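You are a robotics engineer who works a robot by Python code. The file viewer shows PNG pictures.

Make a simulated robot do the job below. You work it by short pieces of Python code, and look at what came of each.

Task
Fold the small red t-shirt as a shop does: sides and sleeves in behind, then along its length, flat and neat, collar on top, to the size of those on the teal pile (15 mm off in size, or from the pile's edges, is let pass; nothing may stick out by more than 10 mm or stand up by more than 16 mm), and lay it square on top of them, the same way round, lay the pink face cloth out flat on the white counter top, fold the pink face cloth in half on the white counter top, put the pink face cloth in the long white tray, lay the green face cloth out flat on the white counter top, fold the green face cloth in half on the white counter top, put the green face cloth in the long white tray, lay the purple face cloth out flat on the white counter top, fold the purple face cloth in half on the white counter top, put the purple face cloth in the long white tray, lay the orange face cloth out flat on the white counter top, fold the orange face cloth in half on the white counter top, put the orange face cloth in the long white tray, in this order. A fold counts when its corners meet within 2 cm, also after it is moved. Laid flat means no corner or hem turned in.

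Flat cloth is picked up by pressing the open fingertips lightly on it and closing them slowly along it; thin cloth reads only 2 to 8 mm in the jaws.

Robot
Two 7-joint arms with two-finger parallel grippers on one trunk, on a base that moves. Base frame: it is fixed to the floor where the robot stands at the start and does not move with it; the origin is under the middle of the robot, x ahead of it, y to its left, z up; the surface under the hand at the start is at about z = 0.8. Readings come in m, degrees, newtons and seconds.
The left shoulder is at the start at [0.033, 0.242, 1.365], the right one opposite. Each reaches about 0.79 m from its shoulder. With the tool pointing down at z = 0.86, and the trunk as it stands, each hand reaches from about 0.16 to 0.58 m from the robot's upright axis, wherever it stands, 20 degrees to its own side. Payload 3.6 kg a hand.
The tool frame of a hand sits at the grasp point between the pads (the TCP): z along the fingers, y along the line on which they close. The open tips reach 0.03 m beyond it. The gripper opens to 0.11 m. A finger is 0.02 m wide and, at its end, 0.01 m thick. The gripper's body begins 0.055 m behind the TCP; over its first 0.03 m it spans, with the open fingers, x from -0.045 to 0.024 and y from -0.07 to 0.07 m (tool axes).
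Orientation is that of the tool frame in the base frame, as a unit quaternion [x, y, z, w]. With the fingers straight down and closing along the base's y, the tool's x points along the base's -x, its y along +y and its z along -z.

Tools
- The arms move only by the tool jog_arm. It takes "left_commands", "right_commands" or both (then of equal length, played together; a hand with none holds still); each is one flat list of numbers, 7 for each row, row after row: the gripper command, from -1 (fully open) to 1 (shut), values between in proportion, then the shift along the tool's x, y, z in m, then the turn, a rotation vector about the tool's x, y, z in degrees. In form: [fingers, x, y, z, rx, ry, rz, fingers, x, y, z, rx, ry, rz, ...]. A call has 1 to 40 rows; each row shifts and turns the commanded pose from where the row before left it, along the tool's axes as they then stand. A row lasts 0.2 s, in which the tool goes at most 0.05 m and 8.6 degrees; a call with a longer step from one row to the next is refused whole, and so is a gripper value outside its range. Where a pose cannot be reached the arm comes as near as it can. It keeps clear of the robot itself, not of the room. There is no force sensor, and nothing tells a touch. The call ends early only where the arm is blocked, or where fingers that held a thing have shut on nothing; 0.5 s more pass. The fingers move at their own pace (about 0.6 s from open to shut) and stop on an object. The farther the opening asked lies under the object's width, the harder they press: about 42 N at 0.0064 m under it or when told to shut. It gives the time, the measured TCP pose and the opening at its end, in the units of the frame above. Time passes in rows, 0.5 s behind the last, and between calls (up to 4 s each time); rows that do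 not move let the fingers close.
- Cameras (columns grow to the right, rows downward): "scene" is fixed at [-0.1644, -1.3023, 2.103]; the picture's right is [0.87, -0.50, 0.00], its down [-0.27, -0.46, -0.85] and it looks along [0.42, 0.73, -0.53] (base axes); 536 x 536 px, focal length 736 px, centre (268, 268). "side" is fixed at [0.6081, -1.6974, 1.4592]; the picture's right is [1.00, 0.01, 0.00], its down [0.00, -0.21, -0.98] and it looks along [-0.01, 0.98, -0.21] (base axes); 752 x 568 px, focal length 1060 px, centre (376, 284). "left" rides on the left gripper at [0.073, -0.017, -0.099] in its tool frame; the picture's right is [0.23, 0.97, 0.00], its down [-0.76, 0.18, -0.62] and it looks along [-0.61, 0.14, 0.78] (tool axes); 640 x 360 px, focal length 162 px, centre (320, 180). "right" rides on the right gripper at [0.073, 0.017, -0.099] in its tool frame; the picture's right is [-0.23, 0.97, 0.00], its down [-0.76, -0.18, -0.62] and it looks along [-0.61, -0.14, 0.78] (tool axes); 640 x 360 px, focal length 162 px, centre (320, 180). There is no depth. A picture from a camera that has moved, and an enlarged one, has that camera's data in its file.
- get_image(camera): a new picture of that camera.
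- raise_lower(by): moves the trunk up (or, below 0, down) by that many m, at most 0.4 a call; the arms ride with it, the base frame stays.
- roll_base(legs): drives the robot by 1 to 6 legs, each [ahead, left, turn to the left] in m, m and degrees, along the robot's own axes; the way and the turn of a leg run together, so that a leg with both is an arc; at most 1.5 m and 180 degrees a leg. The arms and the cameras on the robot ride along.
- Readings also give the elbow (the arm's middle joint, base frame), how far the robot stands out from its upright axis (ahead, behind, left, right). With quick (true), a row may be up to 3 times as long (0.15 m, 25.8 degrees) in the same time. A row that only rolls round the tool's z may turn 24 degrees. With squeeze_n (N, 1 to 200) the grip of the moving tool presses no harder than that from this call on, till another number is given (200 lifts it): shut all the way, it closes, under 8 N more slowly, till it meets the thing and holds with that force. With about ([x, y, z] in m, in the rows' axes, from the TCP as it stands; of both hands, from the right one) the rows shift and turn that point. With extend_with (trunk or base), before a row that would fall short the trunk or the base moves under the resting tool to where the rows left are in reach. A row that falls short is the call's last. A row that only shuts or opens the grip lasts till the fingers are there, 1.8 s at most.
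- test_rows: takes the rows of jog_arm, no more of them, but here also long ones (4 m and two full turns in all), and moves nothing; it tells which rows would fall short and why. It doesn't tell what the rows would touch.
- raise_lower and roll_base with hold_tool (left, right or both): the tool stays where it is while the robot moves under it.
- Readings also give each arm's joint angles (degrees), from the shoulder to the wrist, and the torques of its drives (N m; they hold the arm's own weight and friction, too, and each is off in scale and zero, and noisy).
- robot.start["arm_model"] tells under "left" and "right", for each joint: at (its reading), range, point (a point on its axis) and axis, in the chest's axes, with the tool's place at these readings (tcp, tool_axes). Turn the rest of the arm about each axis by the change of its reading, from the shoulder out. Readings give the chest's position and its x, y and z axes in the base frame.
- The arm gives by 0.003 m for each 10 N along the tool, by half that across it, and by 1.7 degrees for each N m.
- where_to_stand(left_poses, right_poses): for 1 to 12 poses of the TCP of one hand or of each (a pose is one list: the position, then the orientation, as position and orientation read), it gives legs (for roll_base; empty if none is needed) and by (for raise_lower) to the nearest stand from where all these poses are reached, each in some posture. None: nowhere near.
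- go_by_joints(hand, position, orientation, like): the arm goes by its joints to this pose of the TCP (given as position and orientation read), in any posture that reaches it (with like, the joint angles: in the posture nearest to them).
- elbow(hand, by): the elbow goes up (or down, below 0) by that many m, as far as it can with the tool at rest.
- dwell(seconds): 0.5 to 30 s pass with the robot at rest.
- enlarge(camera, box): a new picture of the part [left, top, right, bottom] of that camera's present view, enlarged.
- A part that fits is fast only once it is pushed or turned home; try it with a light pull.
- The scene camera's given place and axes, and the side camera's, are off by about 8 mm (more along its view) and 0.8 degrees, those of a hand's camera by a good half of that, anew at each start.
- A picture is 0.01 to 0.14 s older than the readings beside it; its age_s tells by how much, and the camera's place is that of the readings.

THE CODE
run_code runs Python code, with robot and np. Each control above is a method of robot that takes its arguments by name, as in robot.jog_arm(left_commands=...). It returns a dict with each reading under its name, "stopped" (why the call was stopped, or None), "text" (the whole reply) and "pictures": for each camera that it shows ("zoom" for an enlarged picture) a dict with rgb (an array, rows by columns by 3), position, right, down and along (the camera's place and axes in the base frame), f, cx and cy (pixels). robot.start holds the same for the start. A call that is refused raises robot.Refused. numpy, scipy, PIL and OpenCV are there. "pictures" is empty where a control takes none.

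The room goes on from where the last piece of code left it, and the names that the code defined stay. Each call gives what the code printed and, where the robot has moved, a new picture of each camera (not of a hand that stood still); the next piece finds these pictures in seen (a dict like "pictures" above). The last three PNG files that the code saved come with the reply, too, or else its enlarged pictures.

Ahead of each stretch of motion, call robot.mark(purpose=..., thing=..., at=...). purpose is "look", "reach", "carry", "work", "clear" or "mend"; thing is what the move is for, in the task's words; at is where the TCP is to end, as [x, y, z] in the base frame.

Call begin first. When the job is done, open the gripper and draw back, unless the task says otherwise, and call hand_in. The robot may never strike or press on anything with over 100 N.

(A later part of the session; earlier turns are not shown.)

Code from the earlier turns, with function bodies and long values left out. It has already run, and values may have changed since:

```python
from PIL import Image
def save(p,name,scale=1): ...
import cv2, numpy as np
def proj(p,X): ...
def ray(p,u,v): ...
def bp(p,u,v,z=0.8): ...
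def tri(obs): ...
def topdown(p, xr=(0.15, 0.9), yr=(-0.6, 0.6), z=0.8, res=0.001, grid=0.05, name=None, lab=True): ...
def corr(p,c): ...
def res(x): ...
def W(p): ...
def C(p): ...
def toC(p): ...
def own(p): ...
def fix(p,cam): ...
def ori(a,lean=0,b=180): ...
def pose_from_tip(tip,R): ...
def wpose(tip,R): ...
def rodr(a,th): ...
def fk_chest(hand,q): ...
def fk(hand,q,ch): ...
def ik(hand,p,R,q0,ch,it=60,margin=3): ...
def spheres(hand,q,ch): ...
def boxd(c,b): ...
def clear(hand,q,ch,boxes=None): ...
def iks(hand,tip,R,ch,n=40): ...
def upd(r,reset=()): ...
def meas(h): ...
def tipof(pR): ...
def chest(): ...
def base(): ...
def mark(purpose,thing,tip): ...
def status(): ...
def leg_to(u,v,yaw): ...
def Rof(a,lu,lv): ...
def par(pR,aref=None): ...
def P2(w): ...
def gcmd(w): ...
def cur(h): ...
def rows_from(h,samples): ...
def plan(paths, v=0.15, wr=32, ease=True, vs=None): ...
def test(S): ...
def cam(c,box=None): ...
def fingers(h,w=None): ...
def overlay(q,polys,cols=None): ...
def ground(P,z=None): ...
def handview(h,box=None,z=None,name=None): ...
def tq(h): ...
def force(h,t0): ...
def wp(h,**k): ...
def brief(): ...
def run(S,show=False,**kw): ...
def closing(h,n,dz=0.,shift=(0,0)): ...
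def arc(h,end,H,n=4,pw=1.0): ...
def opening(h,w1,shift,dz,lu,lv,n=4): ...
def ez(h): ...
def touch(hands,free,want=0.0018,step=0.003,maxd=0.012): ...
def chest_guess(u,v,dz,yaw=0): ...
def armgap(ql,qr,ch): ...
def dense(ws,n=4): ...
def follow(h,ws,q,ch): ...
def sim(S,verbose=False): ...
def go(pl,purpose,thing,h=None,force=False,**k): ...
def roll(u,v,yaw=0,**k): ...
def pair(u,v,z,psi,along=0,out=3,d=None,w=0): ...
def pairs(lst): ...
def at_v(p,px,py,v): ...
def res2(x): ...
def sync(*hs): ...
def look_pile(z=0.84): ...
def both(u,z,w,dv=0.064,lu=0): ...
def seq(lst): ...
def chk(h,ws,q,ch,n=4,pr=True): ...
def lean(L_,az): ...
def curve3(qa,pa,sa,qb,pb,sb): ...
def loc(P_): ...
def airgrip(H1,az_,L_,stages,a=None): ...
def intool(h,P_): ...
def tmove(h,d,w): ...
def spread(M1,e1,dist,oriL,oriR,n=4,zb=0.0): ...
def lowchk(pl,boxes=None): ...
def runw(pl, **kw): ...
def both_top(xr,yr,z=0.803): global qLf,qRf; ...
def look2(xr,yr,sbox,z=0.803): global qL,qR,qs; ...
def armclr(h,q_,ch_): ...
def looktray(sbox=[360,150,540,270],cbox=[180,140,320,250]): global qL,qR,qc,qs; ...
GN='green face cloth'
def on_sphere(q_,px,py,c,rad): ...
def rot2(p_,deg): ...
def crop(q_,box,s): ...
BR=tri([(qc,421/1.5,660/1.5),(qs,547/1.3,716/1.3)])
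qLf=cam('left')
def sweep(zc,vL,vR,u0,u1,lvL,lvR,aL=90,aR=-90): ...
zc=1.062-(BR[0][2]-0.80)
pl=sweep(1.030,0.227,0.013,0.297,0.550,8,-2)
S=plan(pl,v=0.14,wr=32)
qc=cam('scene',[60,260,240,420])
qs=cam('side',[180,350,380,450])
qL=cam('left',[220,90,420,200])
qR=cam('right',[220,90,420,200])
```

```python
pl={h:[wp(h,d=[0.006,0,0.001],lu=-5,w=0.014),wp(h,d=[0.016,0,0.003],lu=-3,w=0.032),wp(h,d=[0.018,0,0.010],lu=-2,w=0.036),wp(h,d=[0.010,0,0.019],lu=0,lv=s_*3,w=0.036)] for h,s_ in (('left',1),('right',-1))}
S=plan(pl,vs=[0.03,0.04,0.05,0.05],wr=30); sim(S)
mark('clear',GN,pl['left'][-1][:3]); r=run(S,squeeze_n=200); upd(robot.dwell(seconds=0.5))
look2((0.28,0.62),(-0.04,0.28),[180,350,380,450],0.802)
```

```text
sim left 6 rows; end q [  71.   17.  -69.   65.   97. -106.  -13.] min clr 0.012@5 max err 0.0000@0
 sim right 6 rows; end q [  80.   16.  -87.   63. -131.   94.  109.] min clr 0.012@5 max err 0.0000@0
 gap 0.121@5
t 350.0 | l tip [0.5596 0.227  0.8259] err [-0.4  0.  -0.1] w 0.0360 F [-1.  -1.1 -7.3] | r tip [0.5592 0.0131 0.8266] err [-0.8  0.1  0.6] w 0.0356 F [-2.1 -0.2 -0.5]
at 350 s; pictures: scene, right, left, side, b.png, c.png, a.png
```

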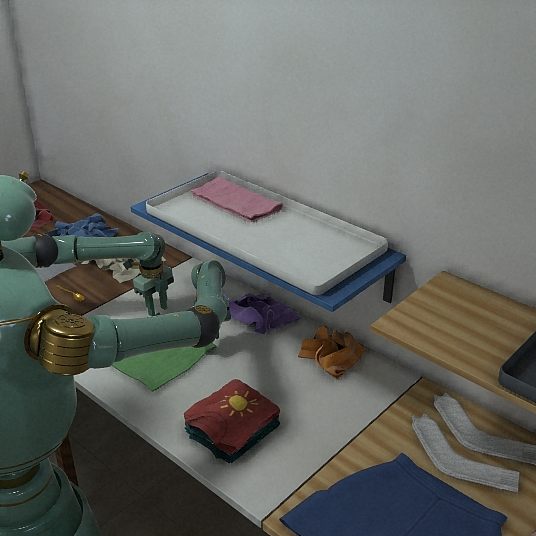

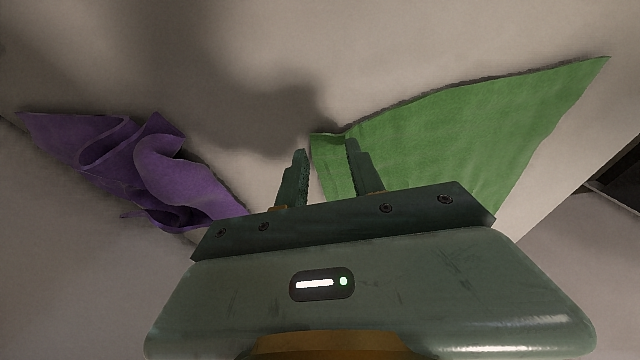

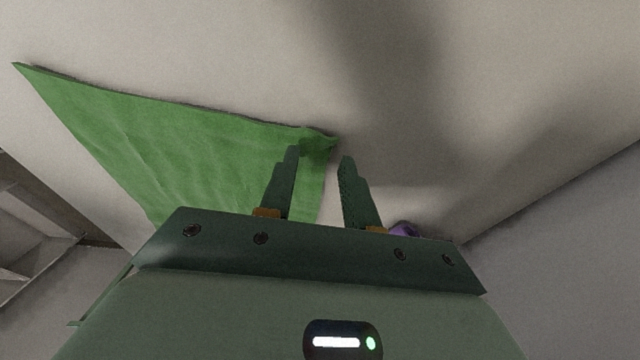

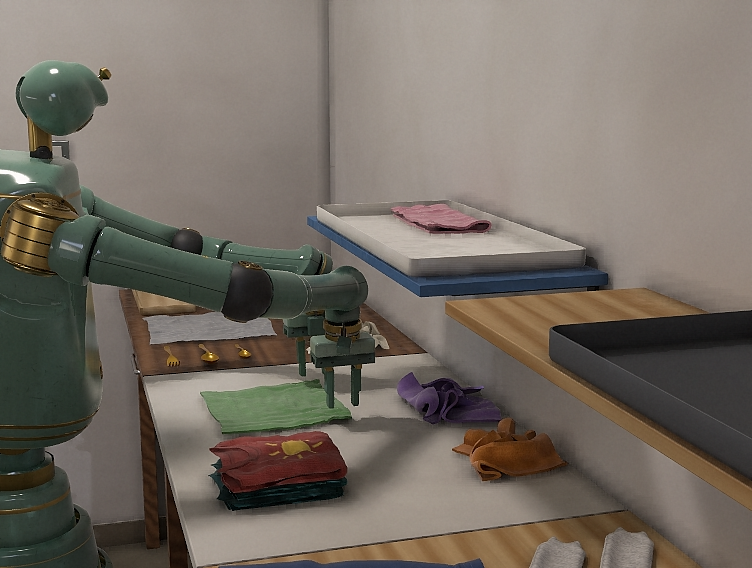

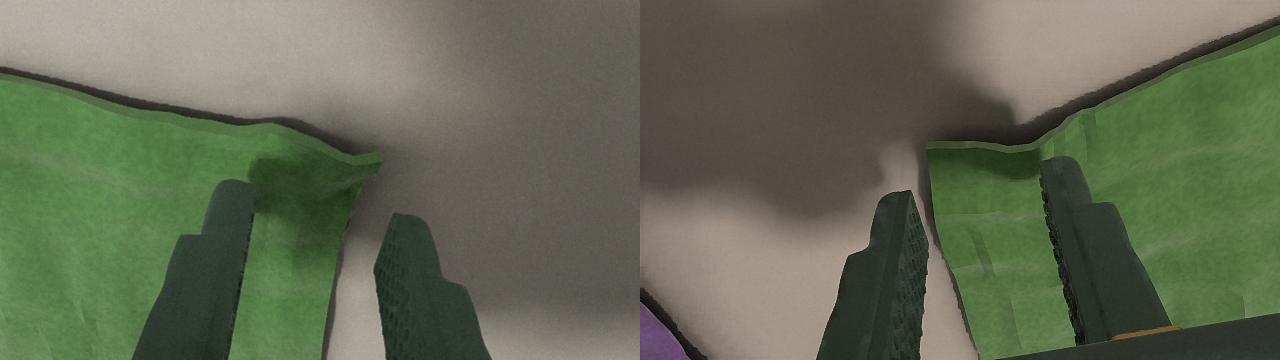

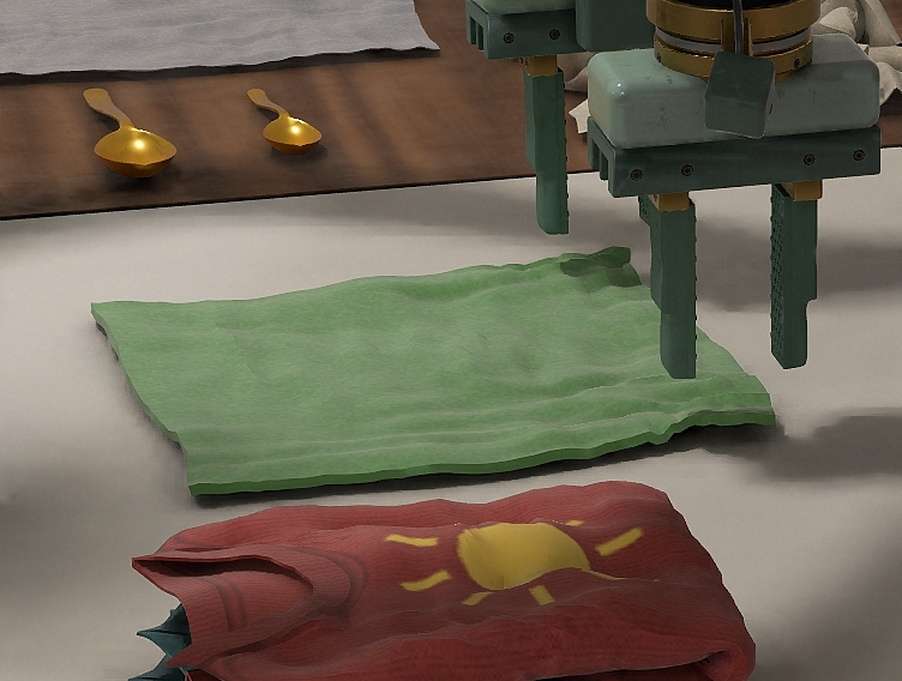

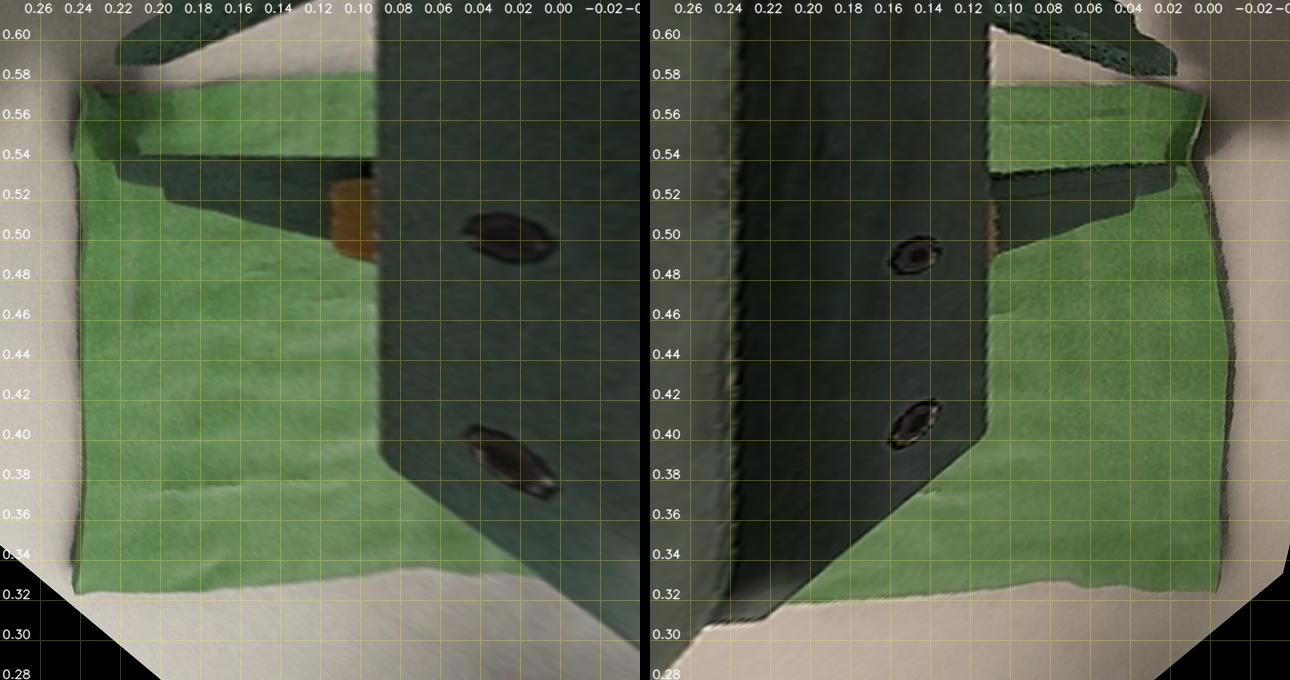

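```python
def pinch_far(uL,vL,uR,vR,thing):
    L_=[[uL,vL,0.812,90,4,2,0.036],[uL,vL,0.8005,90,5,2,0.036]]
    R_=[[uR,vR,0.812,-90,4,-2,0.036],[uR,vR,0.8000,-90,5,-2,0.036]]
    S=plan({'left':L_,'right':R_},vs=[0.05,0.03],wr=32); sim(S); mark('reach',thing,L_[-1][:3]); run(S)
    touch(['left','right'],{'left':0.0,'right':0.0},want=0.0012,step=0.0025,maxd=0.008)
    run({'left':closing('left',4),'right':closing('right',4)},squeeze_n=20)
pinch_far(0.560,0.225,0.564,0.016,GN)
look2((0.28,0.62),(-0.04,0.28),[290,360,380,430],0.802)
```

```text
sim left 5 rows; end q [  71.   11.  -69.   53.   99. -106.  -19.] min clr 0.017@0 max err 0.0000@0
 sim right 5 rows; end q [  79.    9.  -88.   48. -128.   95.  101.] min clr 0.017@0 max err 0.0000@0
 gap 0.109@3
t 351.9 | l tip [0.56   0.2247 0.8014] err [-0.  -0.3  0.9] w 0.0360 F [ 0.3 -1.7 -8.7] | r tip [0.5635 0.0153 0.8007] err [-0.5 -0.7  0.7] w 0.0356 F [-2.6 -1.3  1.6]
t 360.6 | l tip [0.56   0.2247 0.8012] err [ 0.  -0.3  0.7] w 0.0043 F [-0.  -2.1 -5.6] | r tip [0.5629 0.0165 0.8027] err [-1.1  0.5  2.7] w 0.0040 F [-1.4  0.9  4.7]
at 361 s; pictures: scene, right, left, side, b.png, c.png, a.png
```

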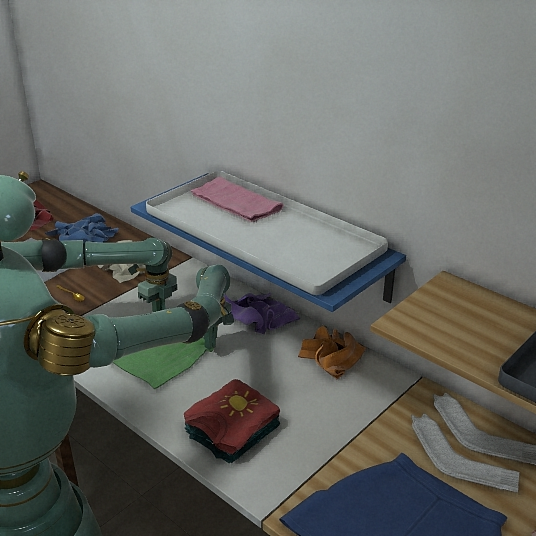

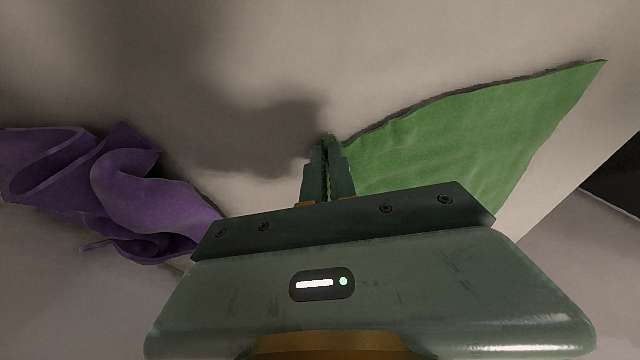

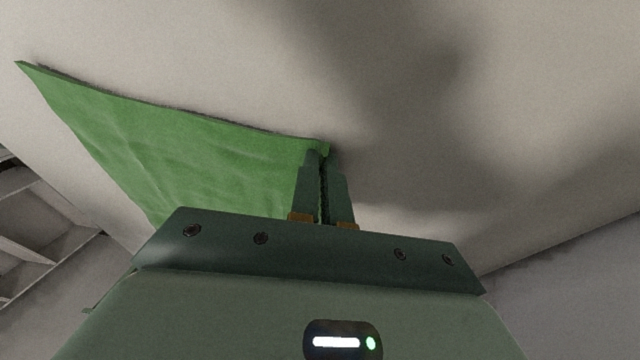

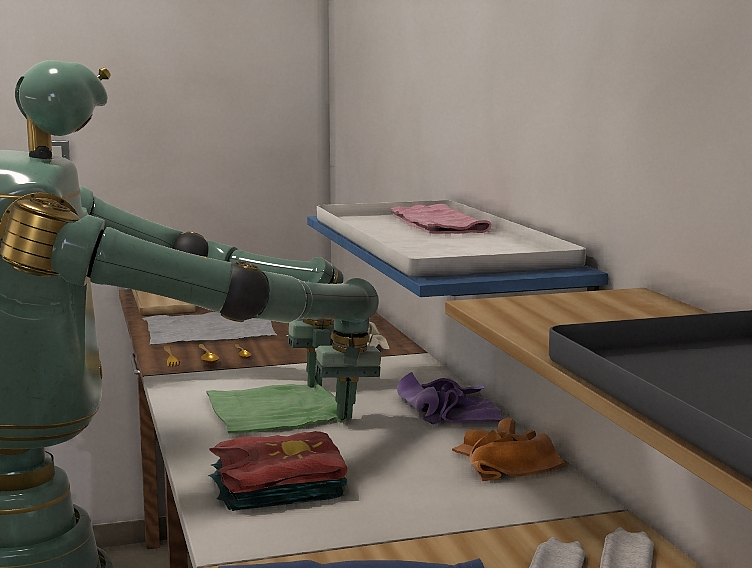

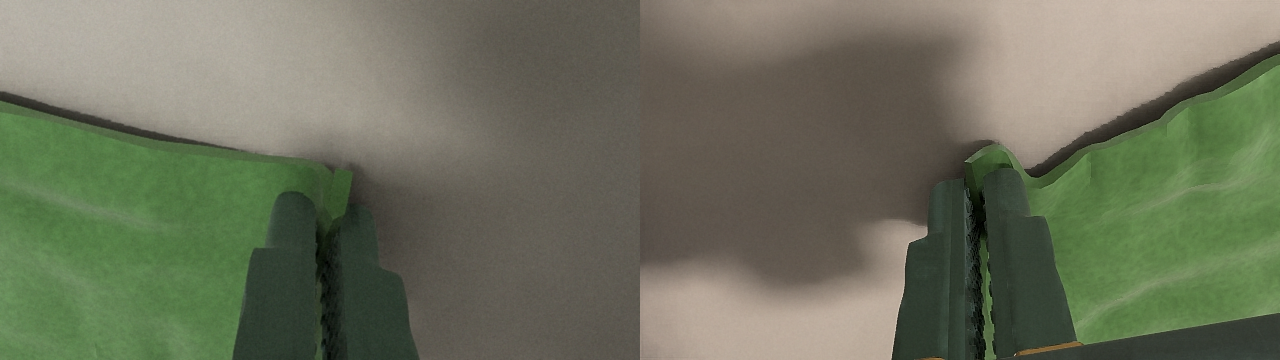

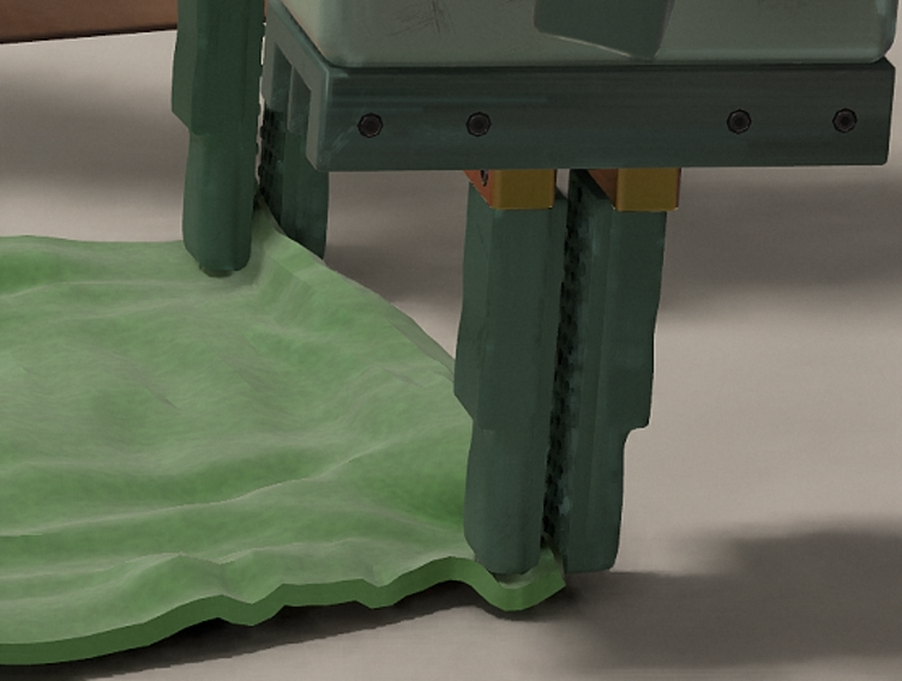

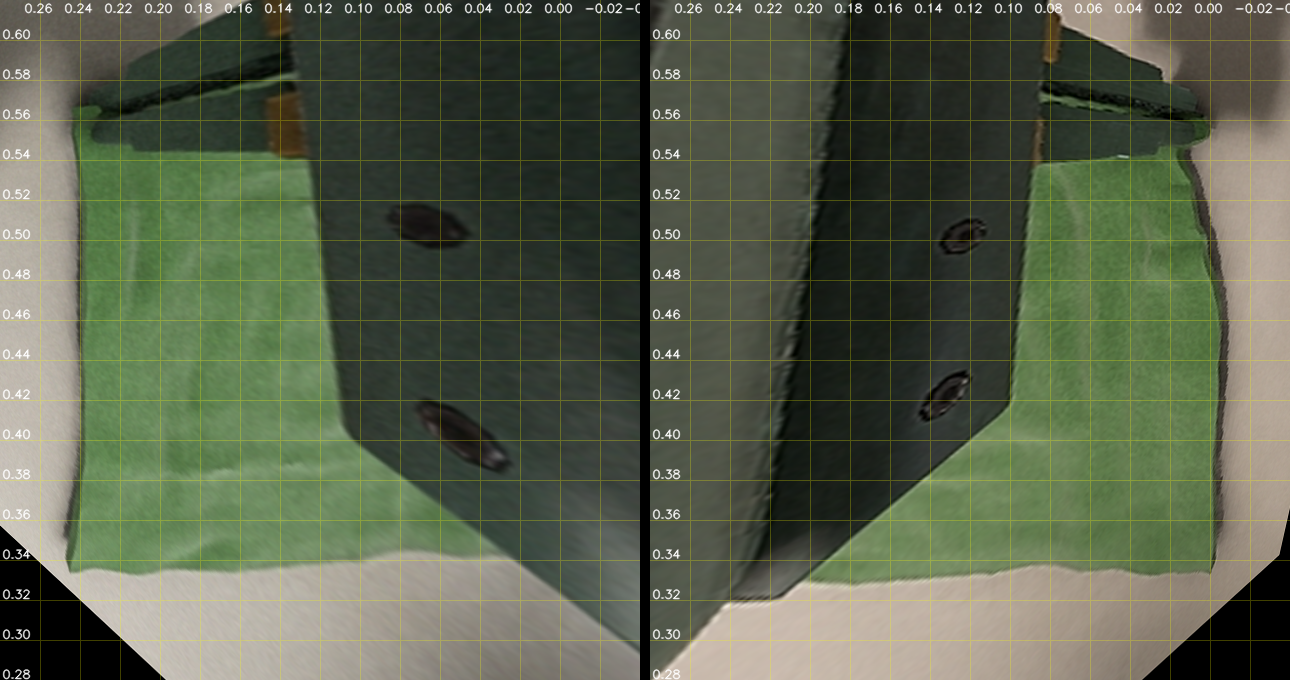

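```python
def foldpath(uL,vL,uR,vR):
    base_=[(0.031,0.815,-3),(0.150,0.848,-14),(0.332,0.872,-17),(0.539,0.878,-17),(0.746,0.866,-15),(0.912,0.841,-12),(1.0,0.816,-8)]
    pl={}
    for h,(u1,v1),a_,lv_ in (('left',(uL,vL),90,2),('right',(uR,vR),-90,-2)):
        c0=cur(h); pl[h]=[[c0[0]+(u1-c0[0])*t,c0[1]+(v1-c0[1])*t,z_,a_,l_,lv_,0] for t,z_,l_ in base_]
    return pl
pl=foldpath(0.373,0.226,0.373,0.016)
S=plan(pl,v=0.11,wr=30); sim(S); test(S); mark('work',GN,pl['left'][-1][:3]); r=run(S)
look2((0.28,0.52),(-0.04,0.28),[190,360,320,440])
```

```text
sim left 14 rows; end q [  61.   36.  -80.  120.   85. -109.   26.] min clr 0.027@1 max err 0.0000@0
 sim right 14 rows; end q [  74.   33.  -96.  119. -155.   98.  149.] min clr 0.026@1 max err 0.0000@0
 gap 0.109@0
 test: every row is in reach
t 363.9 | l tip [0.3731 0.2256 0.8154] err [ 0.1 -0.4 -0.6] w 0.0043 F [ 3.3 -4.2 -1.4] | r tip [0.3728 0.0157 0.8161] err [-0.2 -0.3  0.1] w 0.0040 F [3.4 0.9 5.4]
at 364 s; pictures: scene, right, left, side, b.png, c.png, a.png
```

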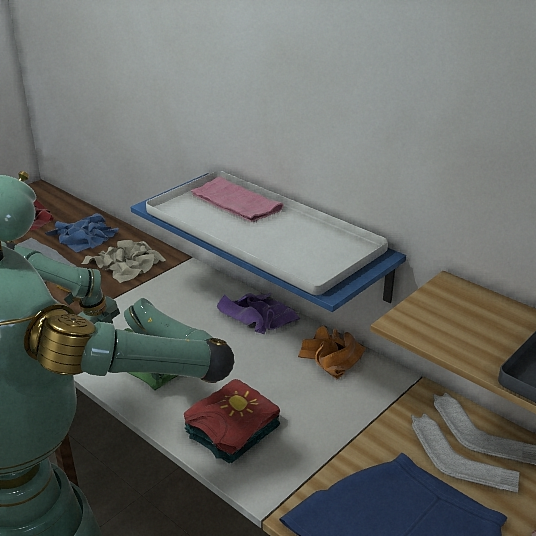

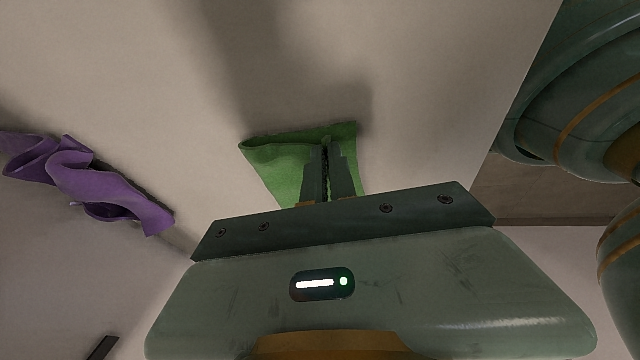

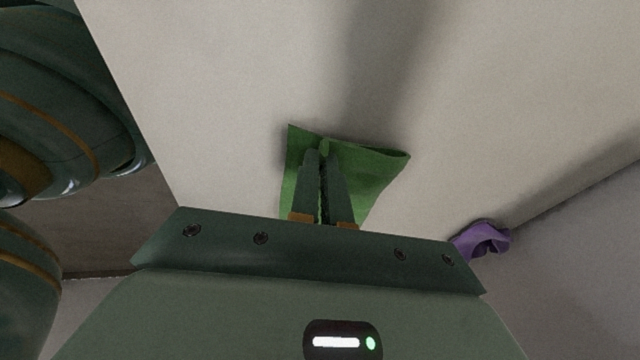

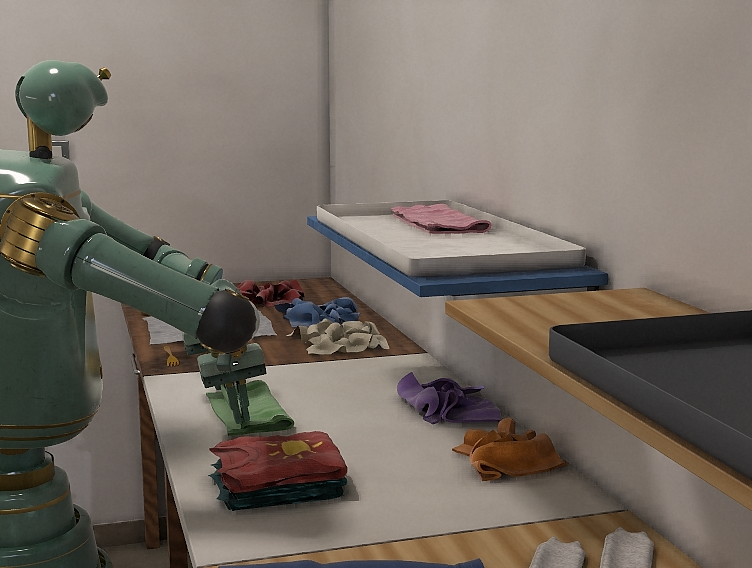

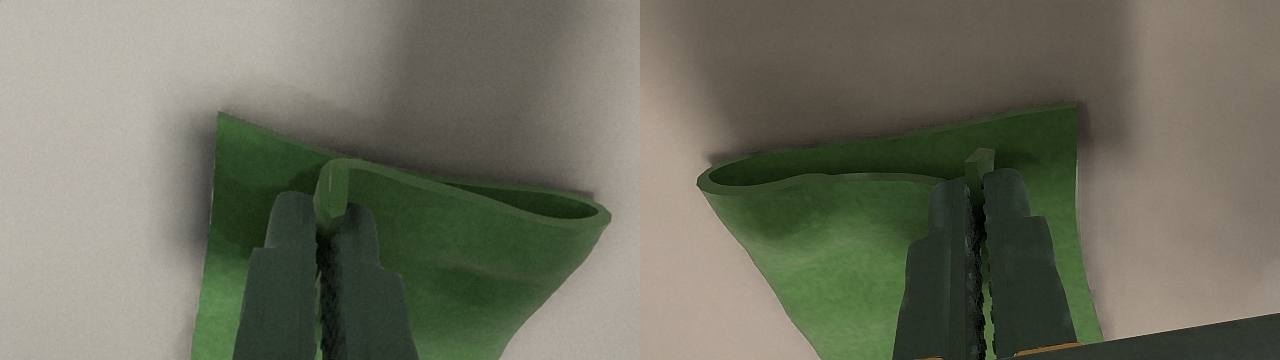

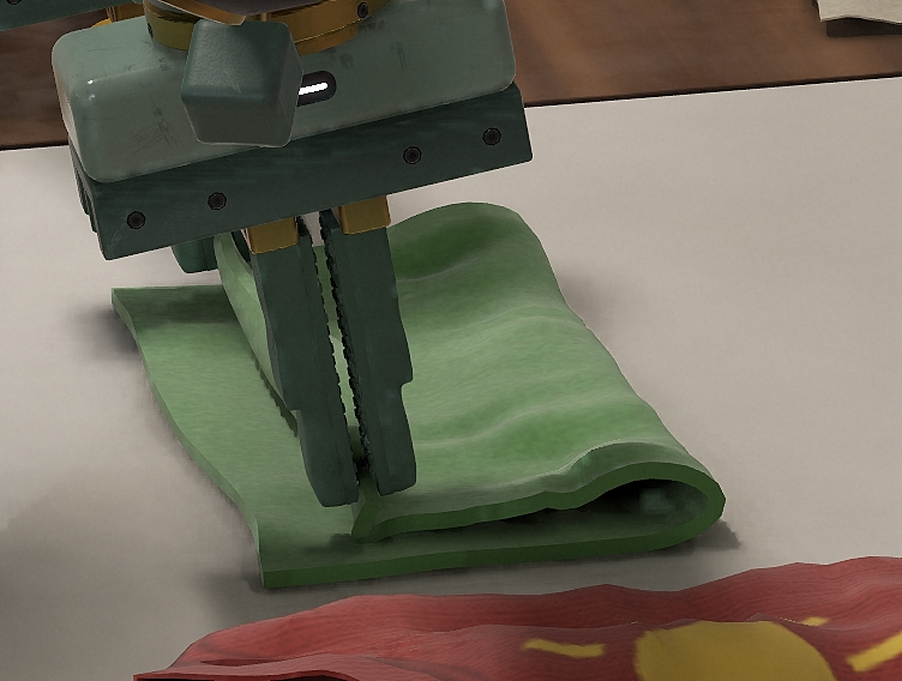

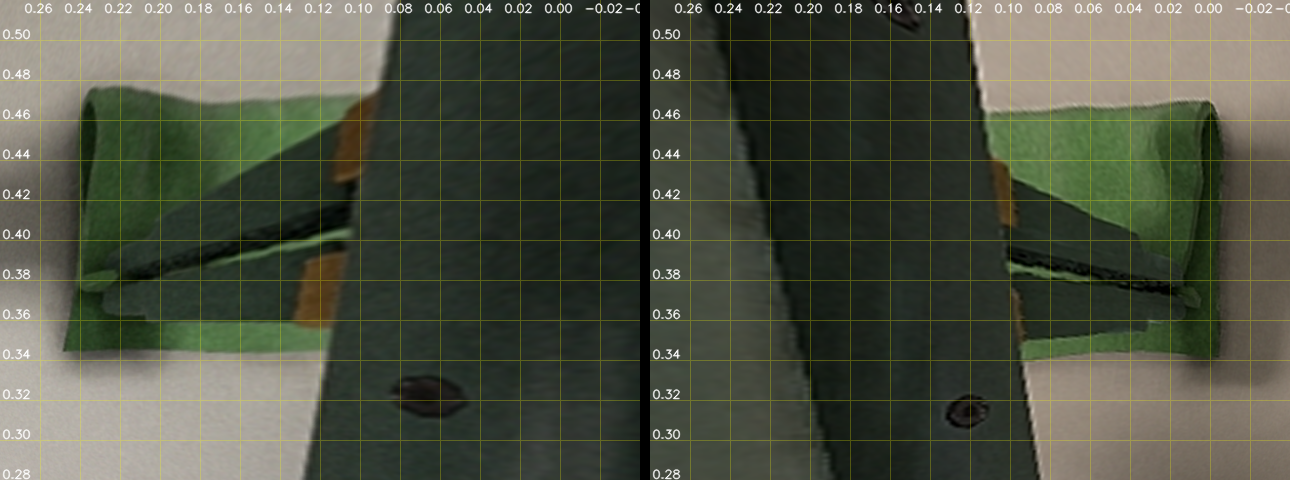

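```python
def release_fold(thing,dvL=0.004,dvR=-0.006):
    pl={}
    for h,dv_ in (('left',dvL),('right',dvR)):
        pl[h]=[wp(h,d=[-0.006,0,0],lu=-6,w=0.014),wp(h,d=[-0.017,0,-0.001],lu=-2,w=0.032),wp(h,d=[-0.036,dv_,-0.006],lu=0,w=0.034),wp(h,d=[-0.038,dv_,-0.009],lu=0,w=0.034),wp(h,d=[-0.035,dv_*0.7,0.002],lu=-3,w=0.032),wp(h,d=[-0.022,0,0.014],lu=-7,w=0.030)]
    S=plan(pl,vs=[0.03,0.04,0.04,0.015,0.04,0.05],wr=30); sim(S)
    mark('work',thing,pl['left'][3][:3]); run(S,squeeze_n=200); upd(robot.dwell(seconds=0.5))
release_fold(GN)
look2((0.28,0.52),(-0.04,0.28),[190,360,320,440])
```

```text
sim left 11 rows; end q [  63.   37.  -82.  125.   89. -112.   31.] min clr 0.178@2 max err 0.0000@0
 sim right 11 rows; end q [  75.   33.  -95.  124. -155.  102.  151.] min clr 0.177@2 max err 0.0000@0
 gap 0.110@0
t 366.3 | l tip [0.3509 0.2263 0.8298] err [-0.1  0.3 -0.2] w 0.0310 F [ 5.7 -5.4 -2.2] | r tip [0.3502 0.0155 0.8302] err [-0.8 -0.5  0.2] w 0.0313 F [ 2.7 -2.   7.5]
at 367 s; pictures: scene, right, left, side, b.png, c.png, a.png
```

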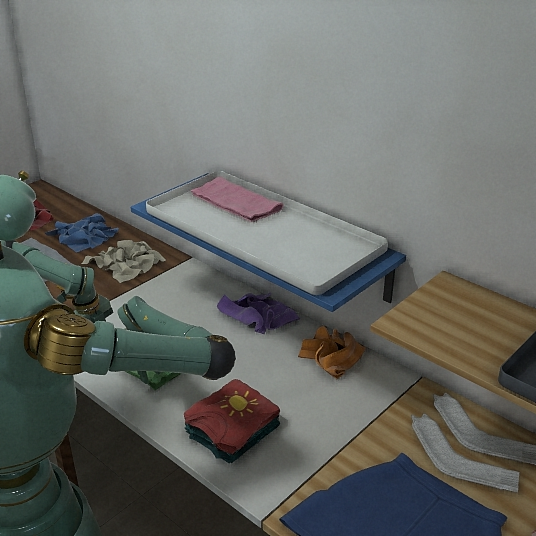

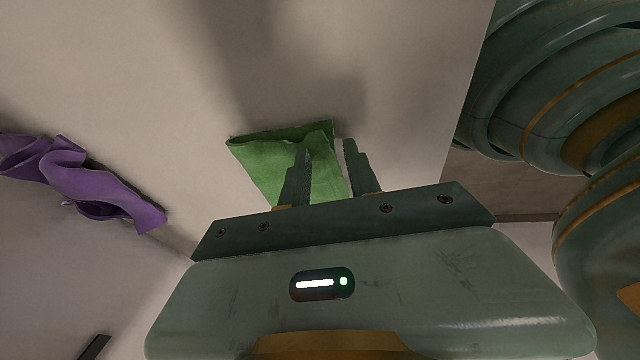

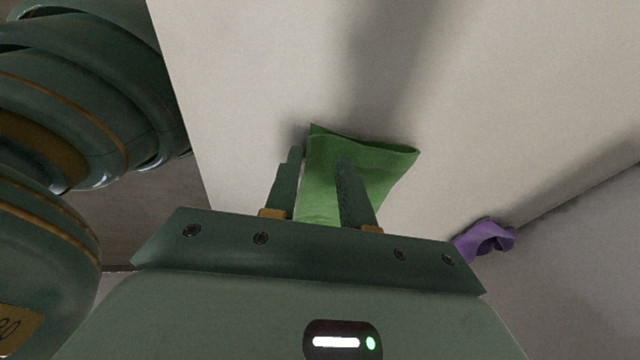

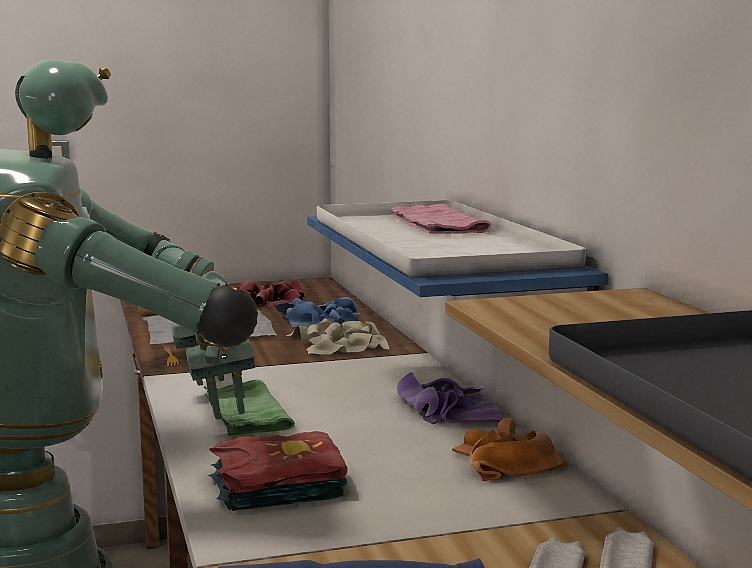

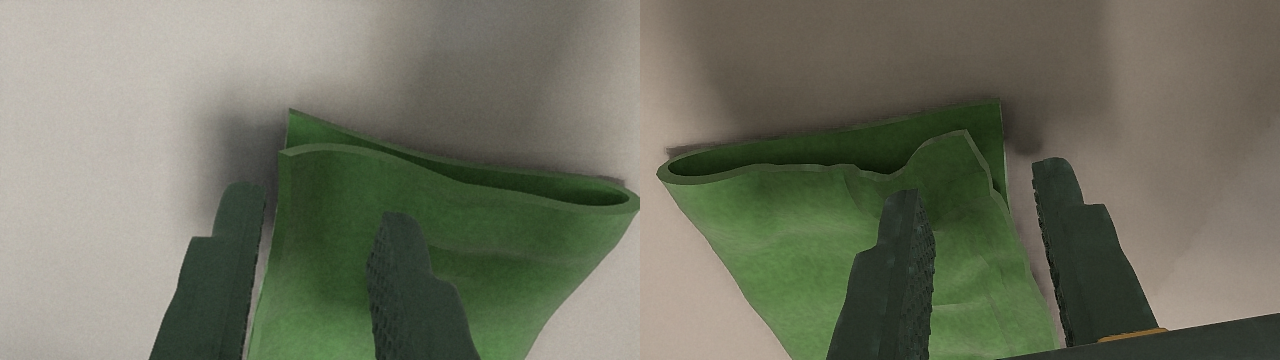

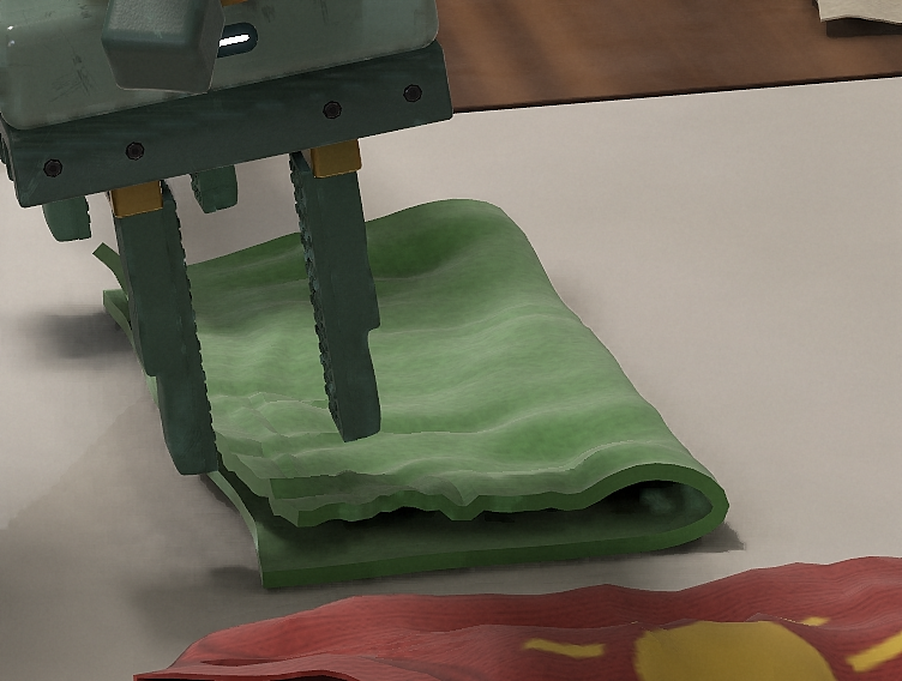

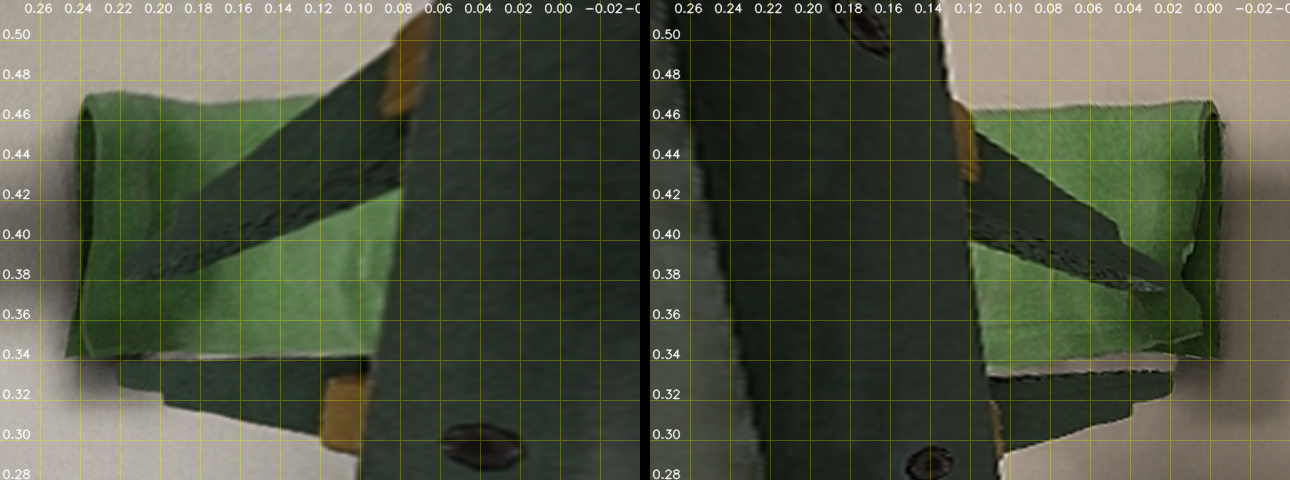

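```python
RT=tri([(qR,965-640,131),(qs,300/1.2,519/1.2)]); RB=tri([(qR,999-640,100),(qs,263/1.2,580/1.2)])
LT=tri([(qL,280,154),(qs,98/1.2,250/1.2)]); LB=tri([(qL,290,110),(qs,105/1.2,297/1.2)])
print(RT,RB,np.linalg.norm(RT[0]-RB[0])); print(LT,LB,np.linalg.norm(LT[0]-LB[0]))
qc=cam('scene',[120,345,190,400]); save(qc,'a.png',1.5)
```

```text
(array([0.3538, 0.0004, 0.8122]), [np.float64(0.002), np.float64(0.002)]) (array([ 0.3436, -0.0015,  0.7975]), [np.float64(0.0019), np.float64(0.0019)]) 0.017969701616503755
(array([0.3378, 0.2393, 0.8144]), [np.float64(0.0019), np.float64(0.0019)]) (array([0.3403, 0.2457, 0.798 ]), [np.float64(0.0021), np.float64(0.0021)]) 0.01775019632510967
at 367 s; pictures: a.png
```

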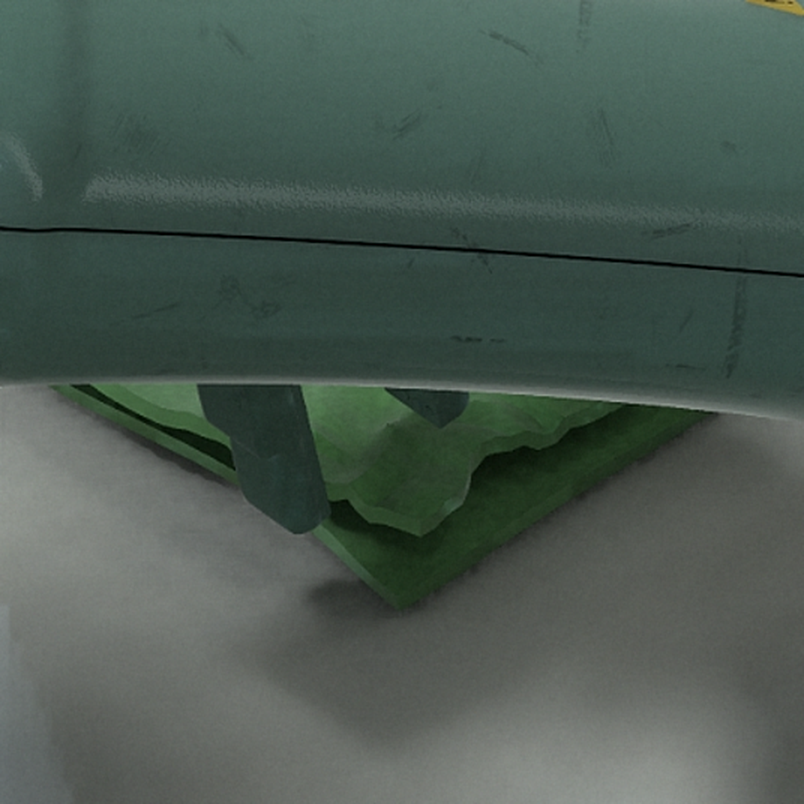

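```python
pl={'left':[[0.332,0.231,0.817,90,-1,2,0.031],[0.327,0.233,0.806,90,0,1,0.031],[0.327,0.233,0.8025,90,0,1,0.031]],
    'right':[[0.349,0.010,0.817,-90,-1,-2,0.031],[0.344,0.008,0.806,-90,0,-1,0.031],[0.341,0.008,0.8025,-90,0,-1,0.031]]}
S=plan(pl,vs=[0.05,0.035,0.012],wr=30); mark('work',GN,pl['left'][-1][:3]); r=run(S)
pl={'left':[wp('left',z=0.814),[0.346,0.226,0.824,90,-8,2,0.031]],
    'right':[wp('right',z=0.814),[0.351,0.016,0.824,-90,-8,-2,0.031]]}
S=plan(pl,vs=[0.04,0.05],wr=30); r=run(S); upd(robot.dwell(seconds=0.5))
look2((0.28,0.52),(-0.04,0.28),[190,360,320,440])
```

```text
t 368.8 | l tip [0.3273 0.2329 0.8034] err [ 0.3 -0.1  0.9] w 0.0310 F [ 5.5 -4.6  3.6] | r tip [0.3414 0.0074 0.8038] err [ 0.4 -0.6  1.3] w 0.0313 F [ 6.  -1.8  9.9]
t 370.5 | l tip [0.3459 0.226  0.8237] err [-0.1 -0.  -0.3] w 0.0310 F [ 4.7 -3.7 -0.6] | r tip [0.3506 0.0161 0.8245] err [-0.4  0.1  0.5] w 0.0313 F [4.3 0.7 4.3]
at 371 s; pictures: scene, right, left, side, b.png, c.png, a.png
```

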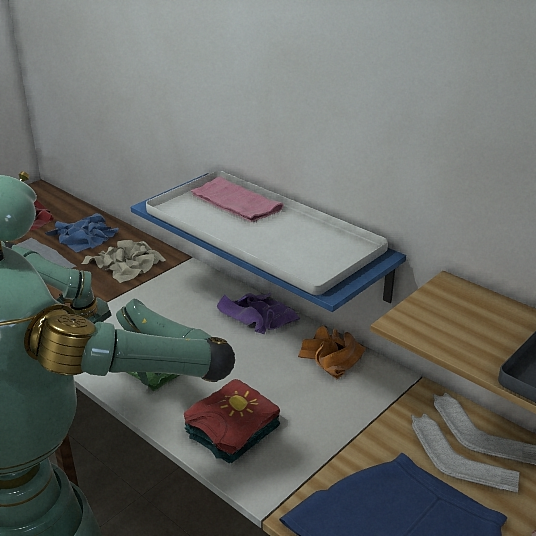

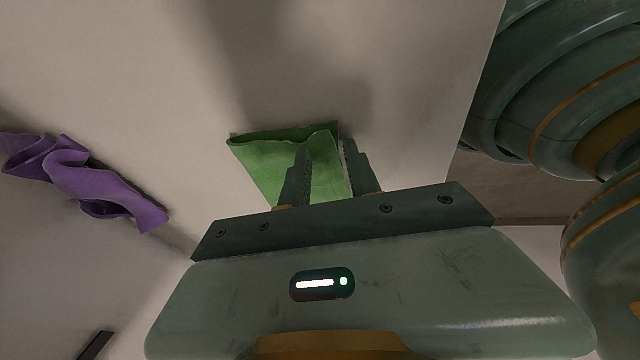

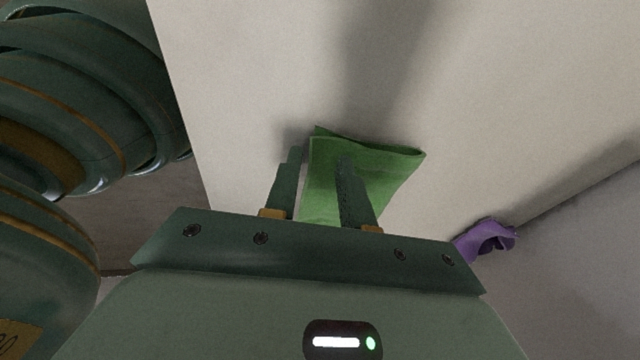

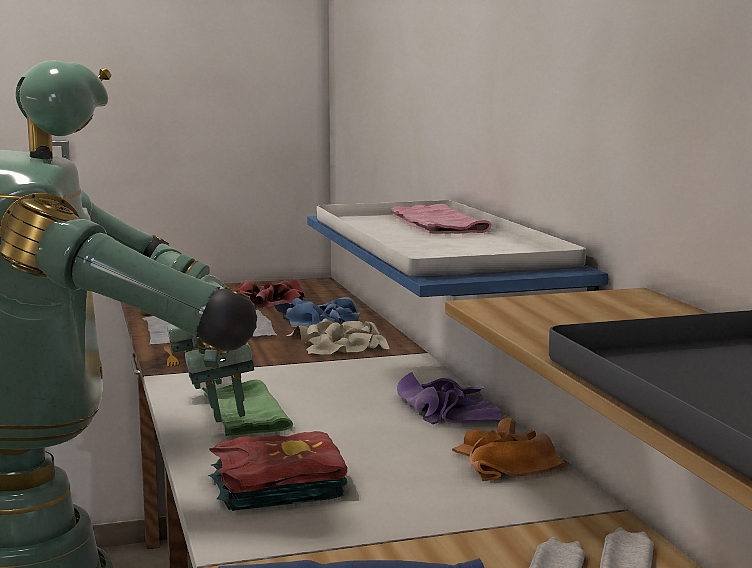

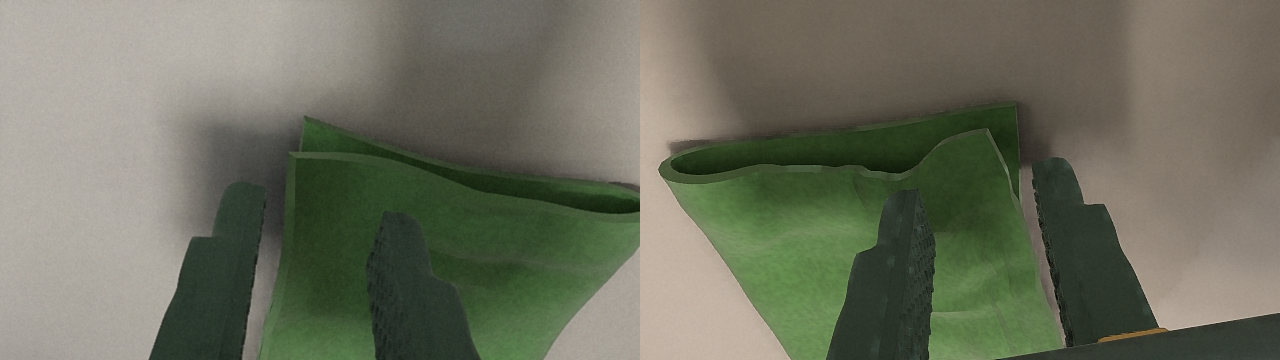

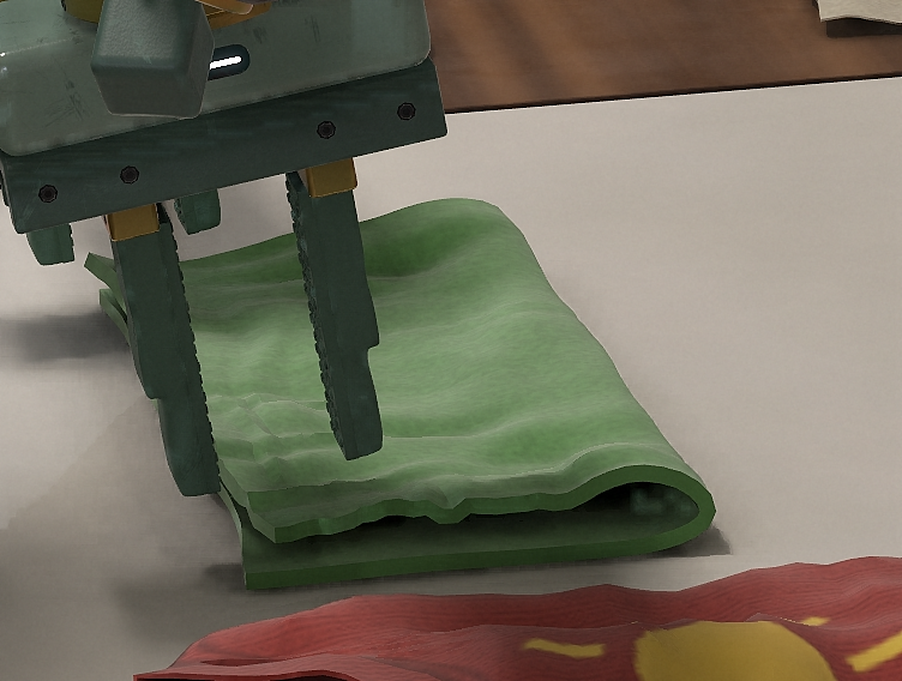

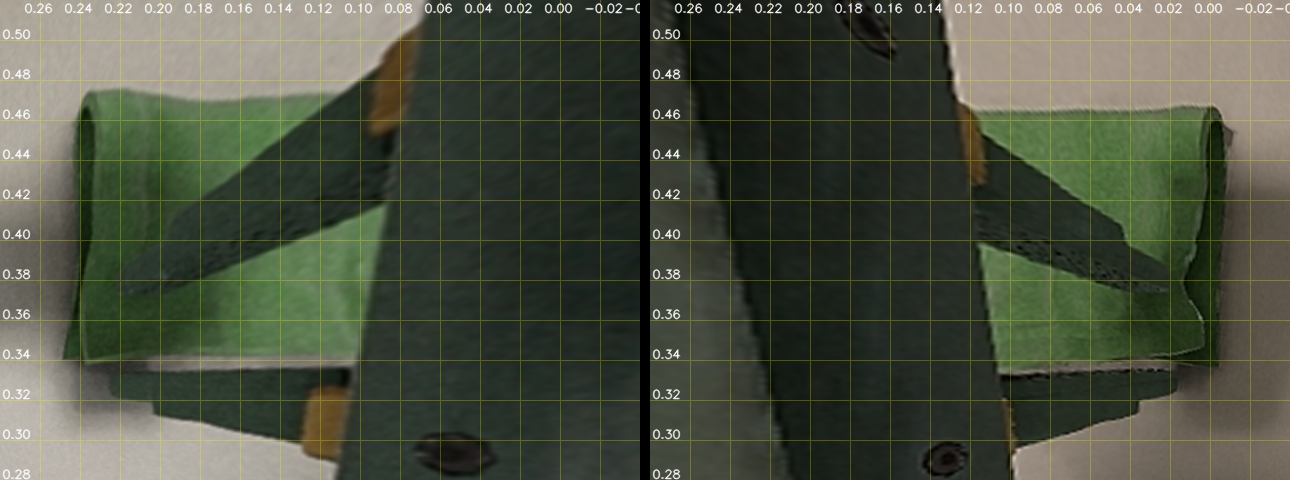

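```python
def pinch_both(uL,vL,uR,vR,thing,w=0.031):
    pl={'left':[[uL,vL,0.811,90,-10,2,w],[uL,vL,0.8015,90,-10,1,w]],'right':[[uR,vR,0.811,-90,-10,-2,w],[uR,vR,0.8015,-90,-10,-1,w]]}
    S=plan(pl,vs=[0.04,0.025],wr=30); sim(S); mark('reach',thing,pl['left'][-1][:3]); run(S)
    touch(['left','right'],{'left':0.0,'right':0.0},want=0.0012,step=0.002,maxd=0.006)
    global qs0; qs0=cam('side',[195,380,265,440]); save(qs0,'d.png',1.2)
    run({'left':closing('left',4,dz=-0.0005),'right':closing('right',4,dz=-0.0005)},squeeze_n=20)
pinch_both(0.350,0.228,0.352,0.015,GN)
qL=cam('left',[260,100,400,190]); qR=cam('right',[240,100,380,190])
Image.fromarray(np.hstack([qL['rgb'],qR['rgb']])).save('b.png')
qs=cam('side',[195,380,265,440]); save(qs,'c.png',1.2)
```

```text
sim left 6 rows; end q [  58.   37.  -84.  124.   79. -110.   30.] min clr 0.209@0 max err 0.0000@0
 sim right 6 rows; end q [  72.   32.  -99.  122. -161.  100.  154.] min clr 0.198@0 max err 0.0000@0
 gap 0.105@5
t 372.8 | l tip [0.3497 0.2277 0.8025] err [-0.3 -0.3  1. ] w 0.0310 F [ 6.6 -5.2  0.8] | r tip [0.3514 0.0148 0.8026] err [-0.6 -0.2  1.1] w 0.0302 F [ 5.1 -2.5  7.7]
t 380.8 | l tip [0.3489 0.2272 0.8048] err [-1.1 -0.8  3.8] w 0.0061 F [ 4.7 -5.   8. ] | r tip [0.3511 0.0149 0.8054] err [-0.9 -0.1  4.4] w 0.0061 F [ 2.8 -0.5 16.7]
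at 381 s; pictures: scene, right, left, side, d.png, b.png, c.png
```

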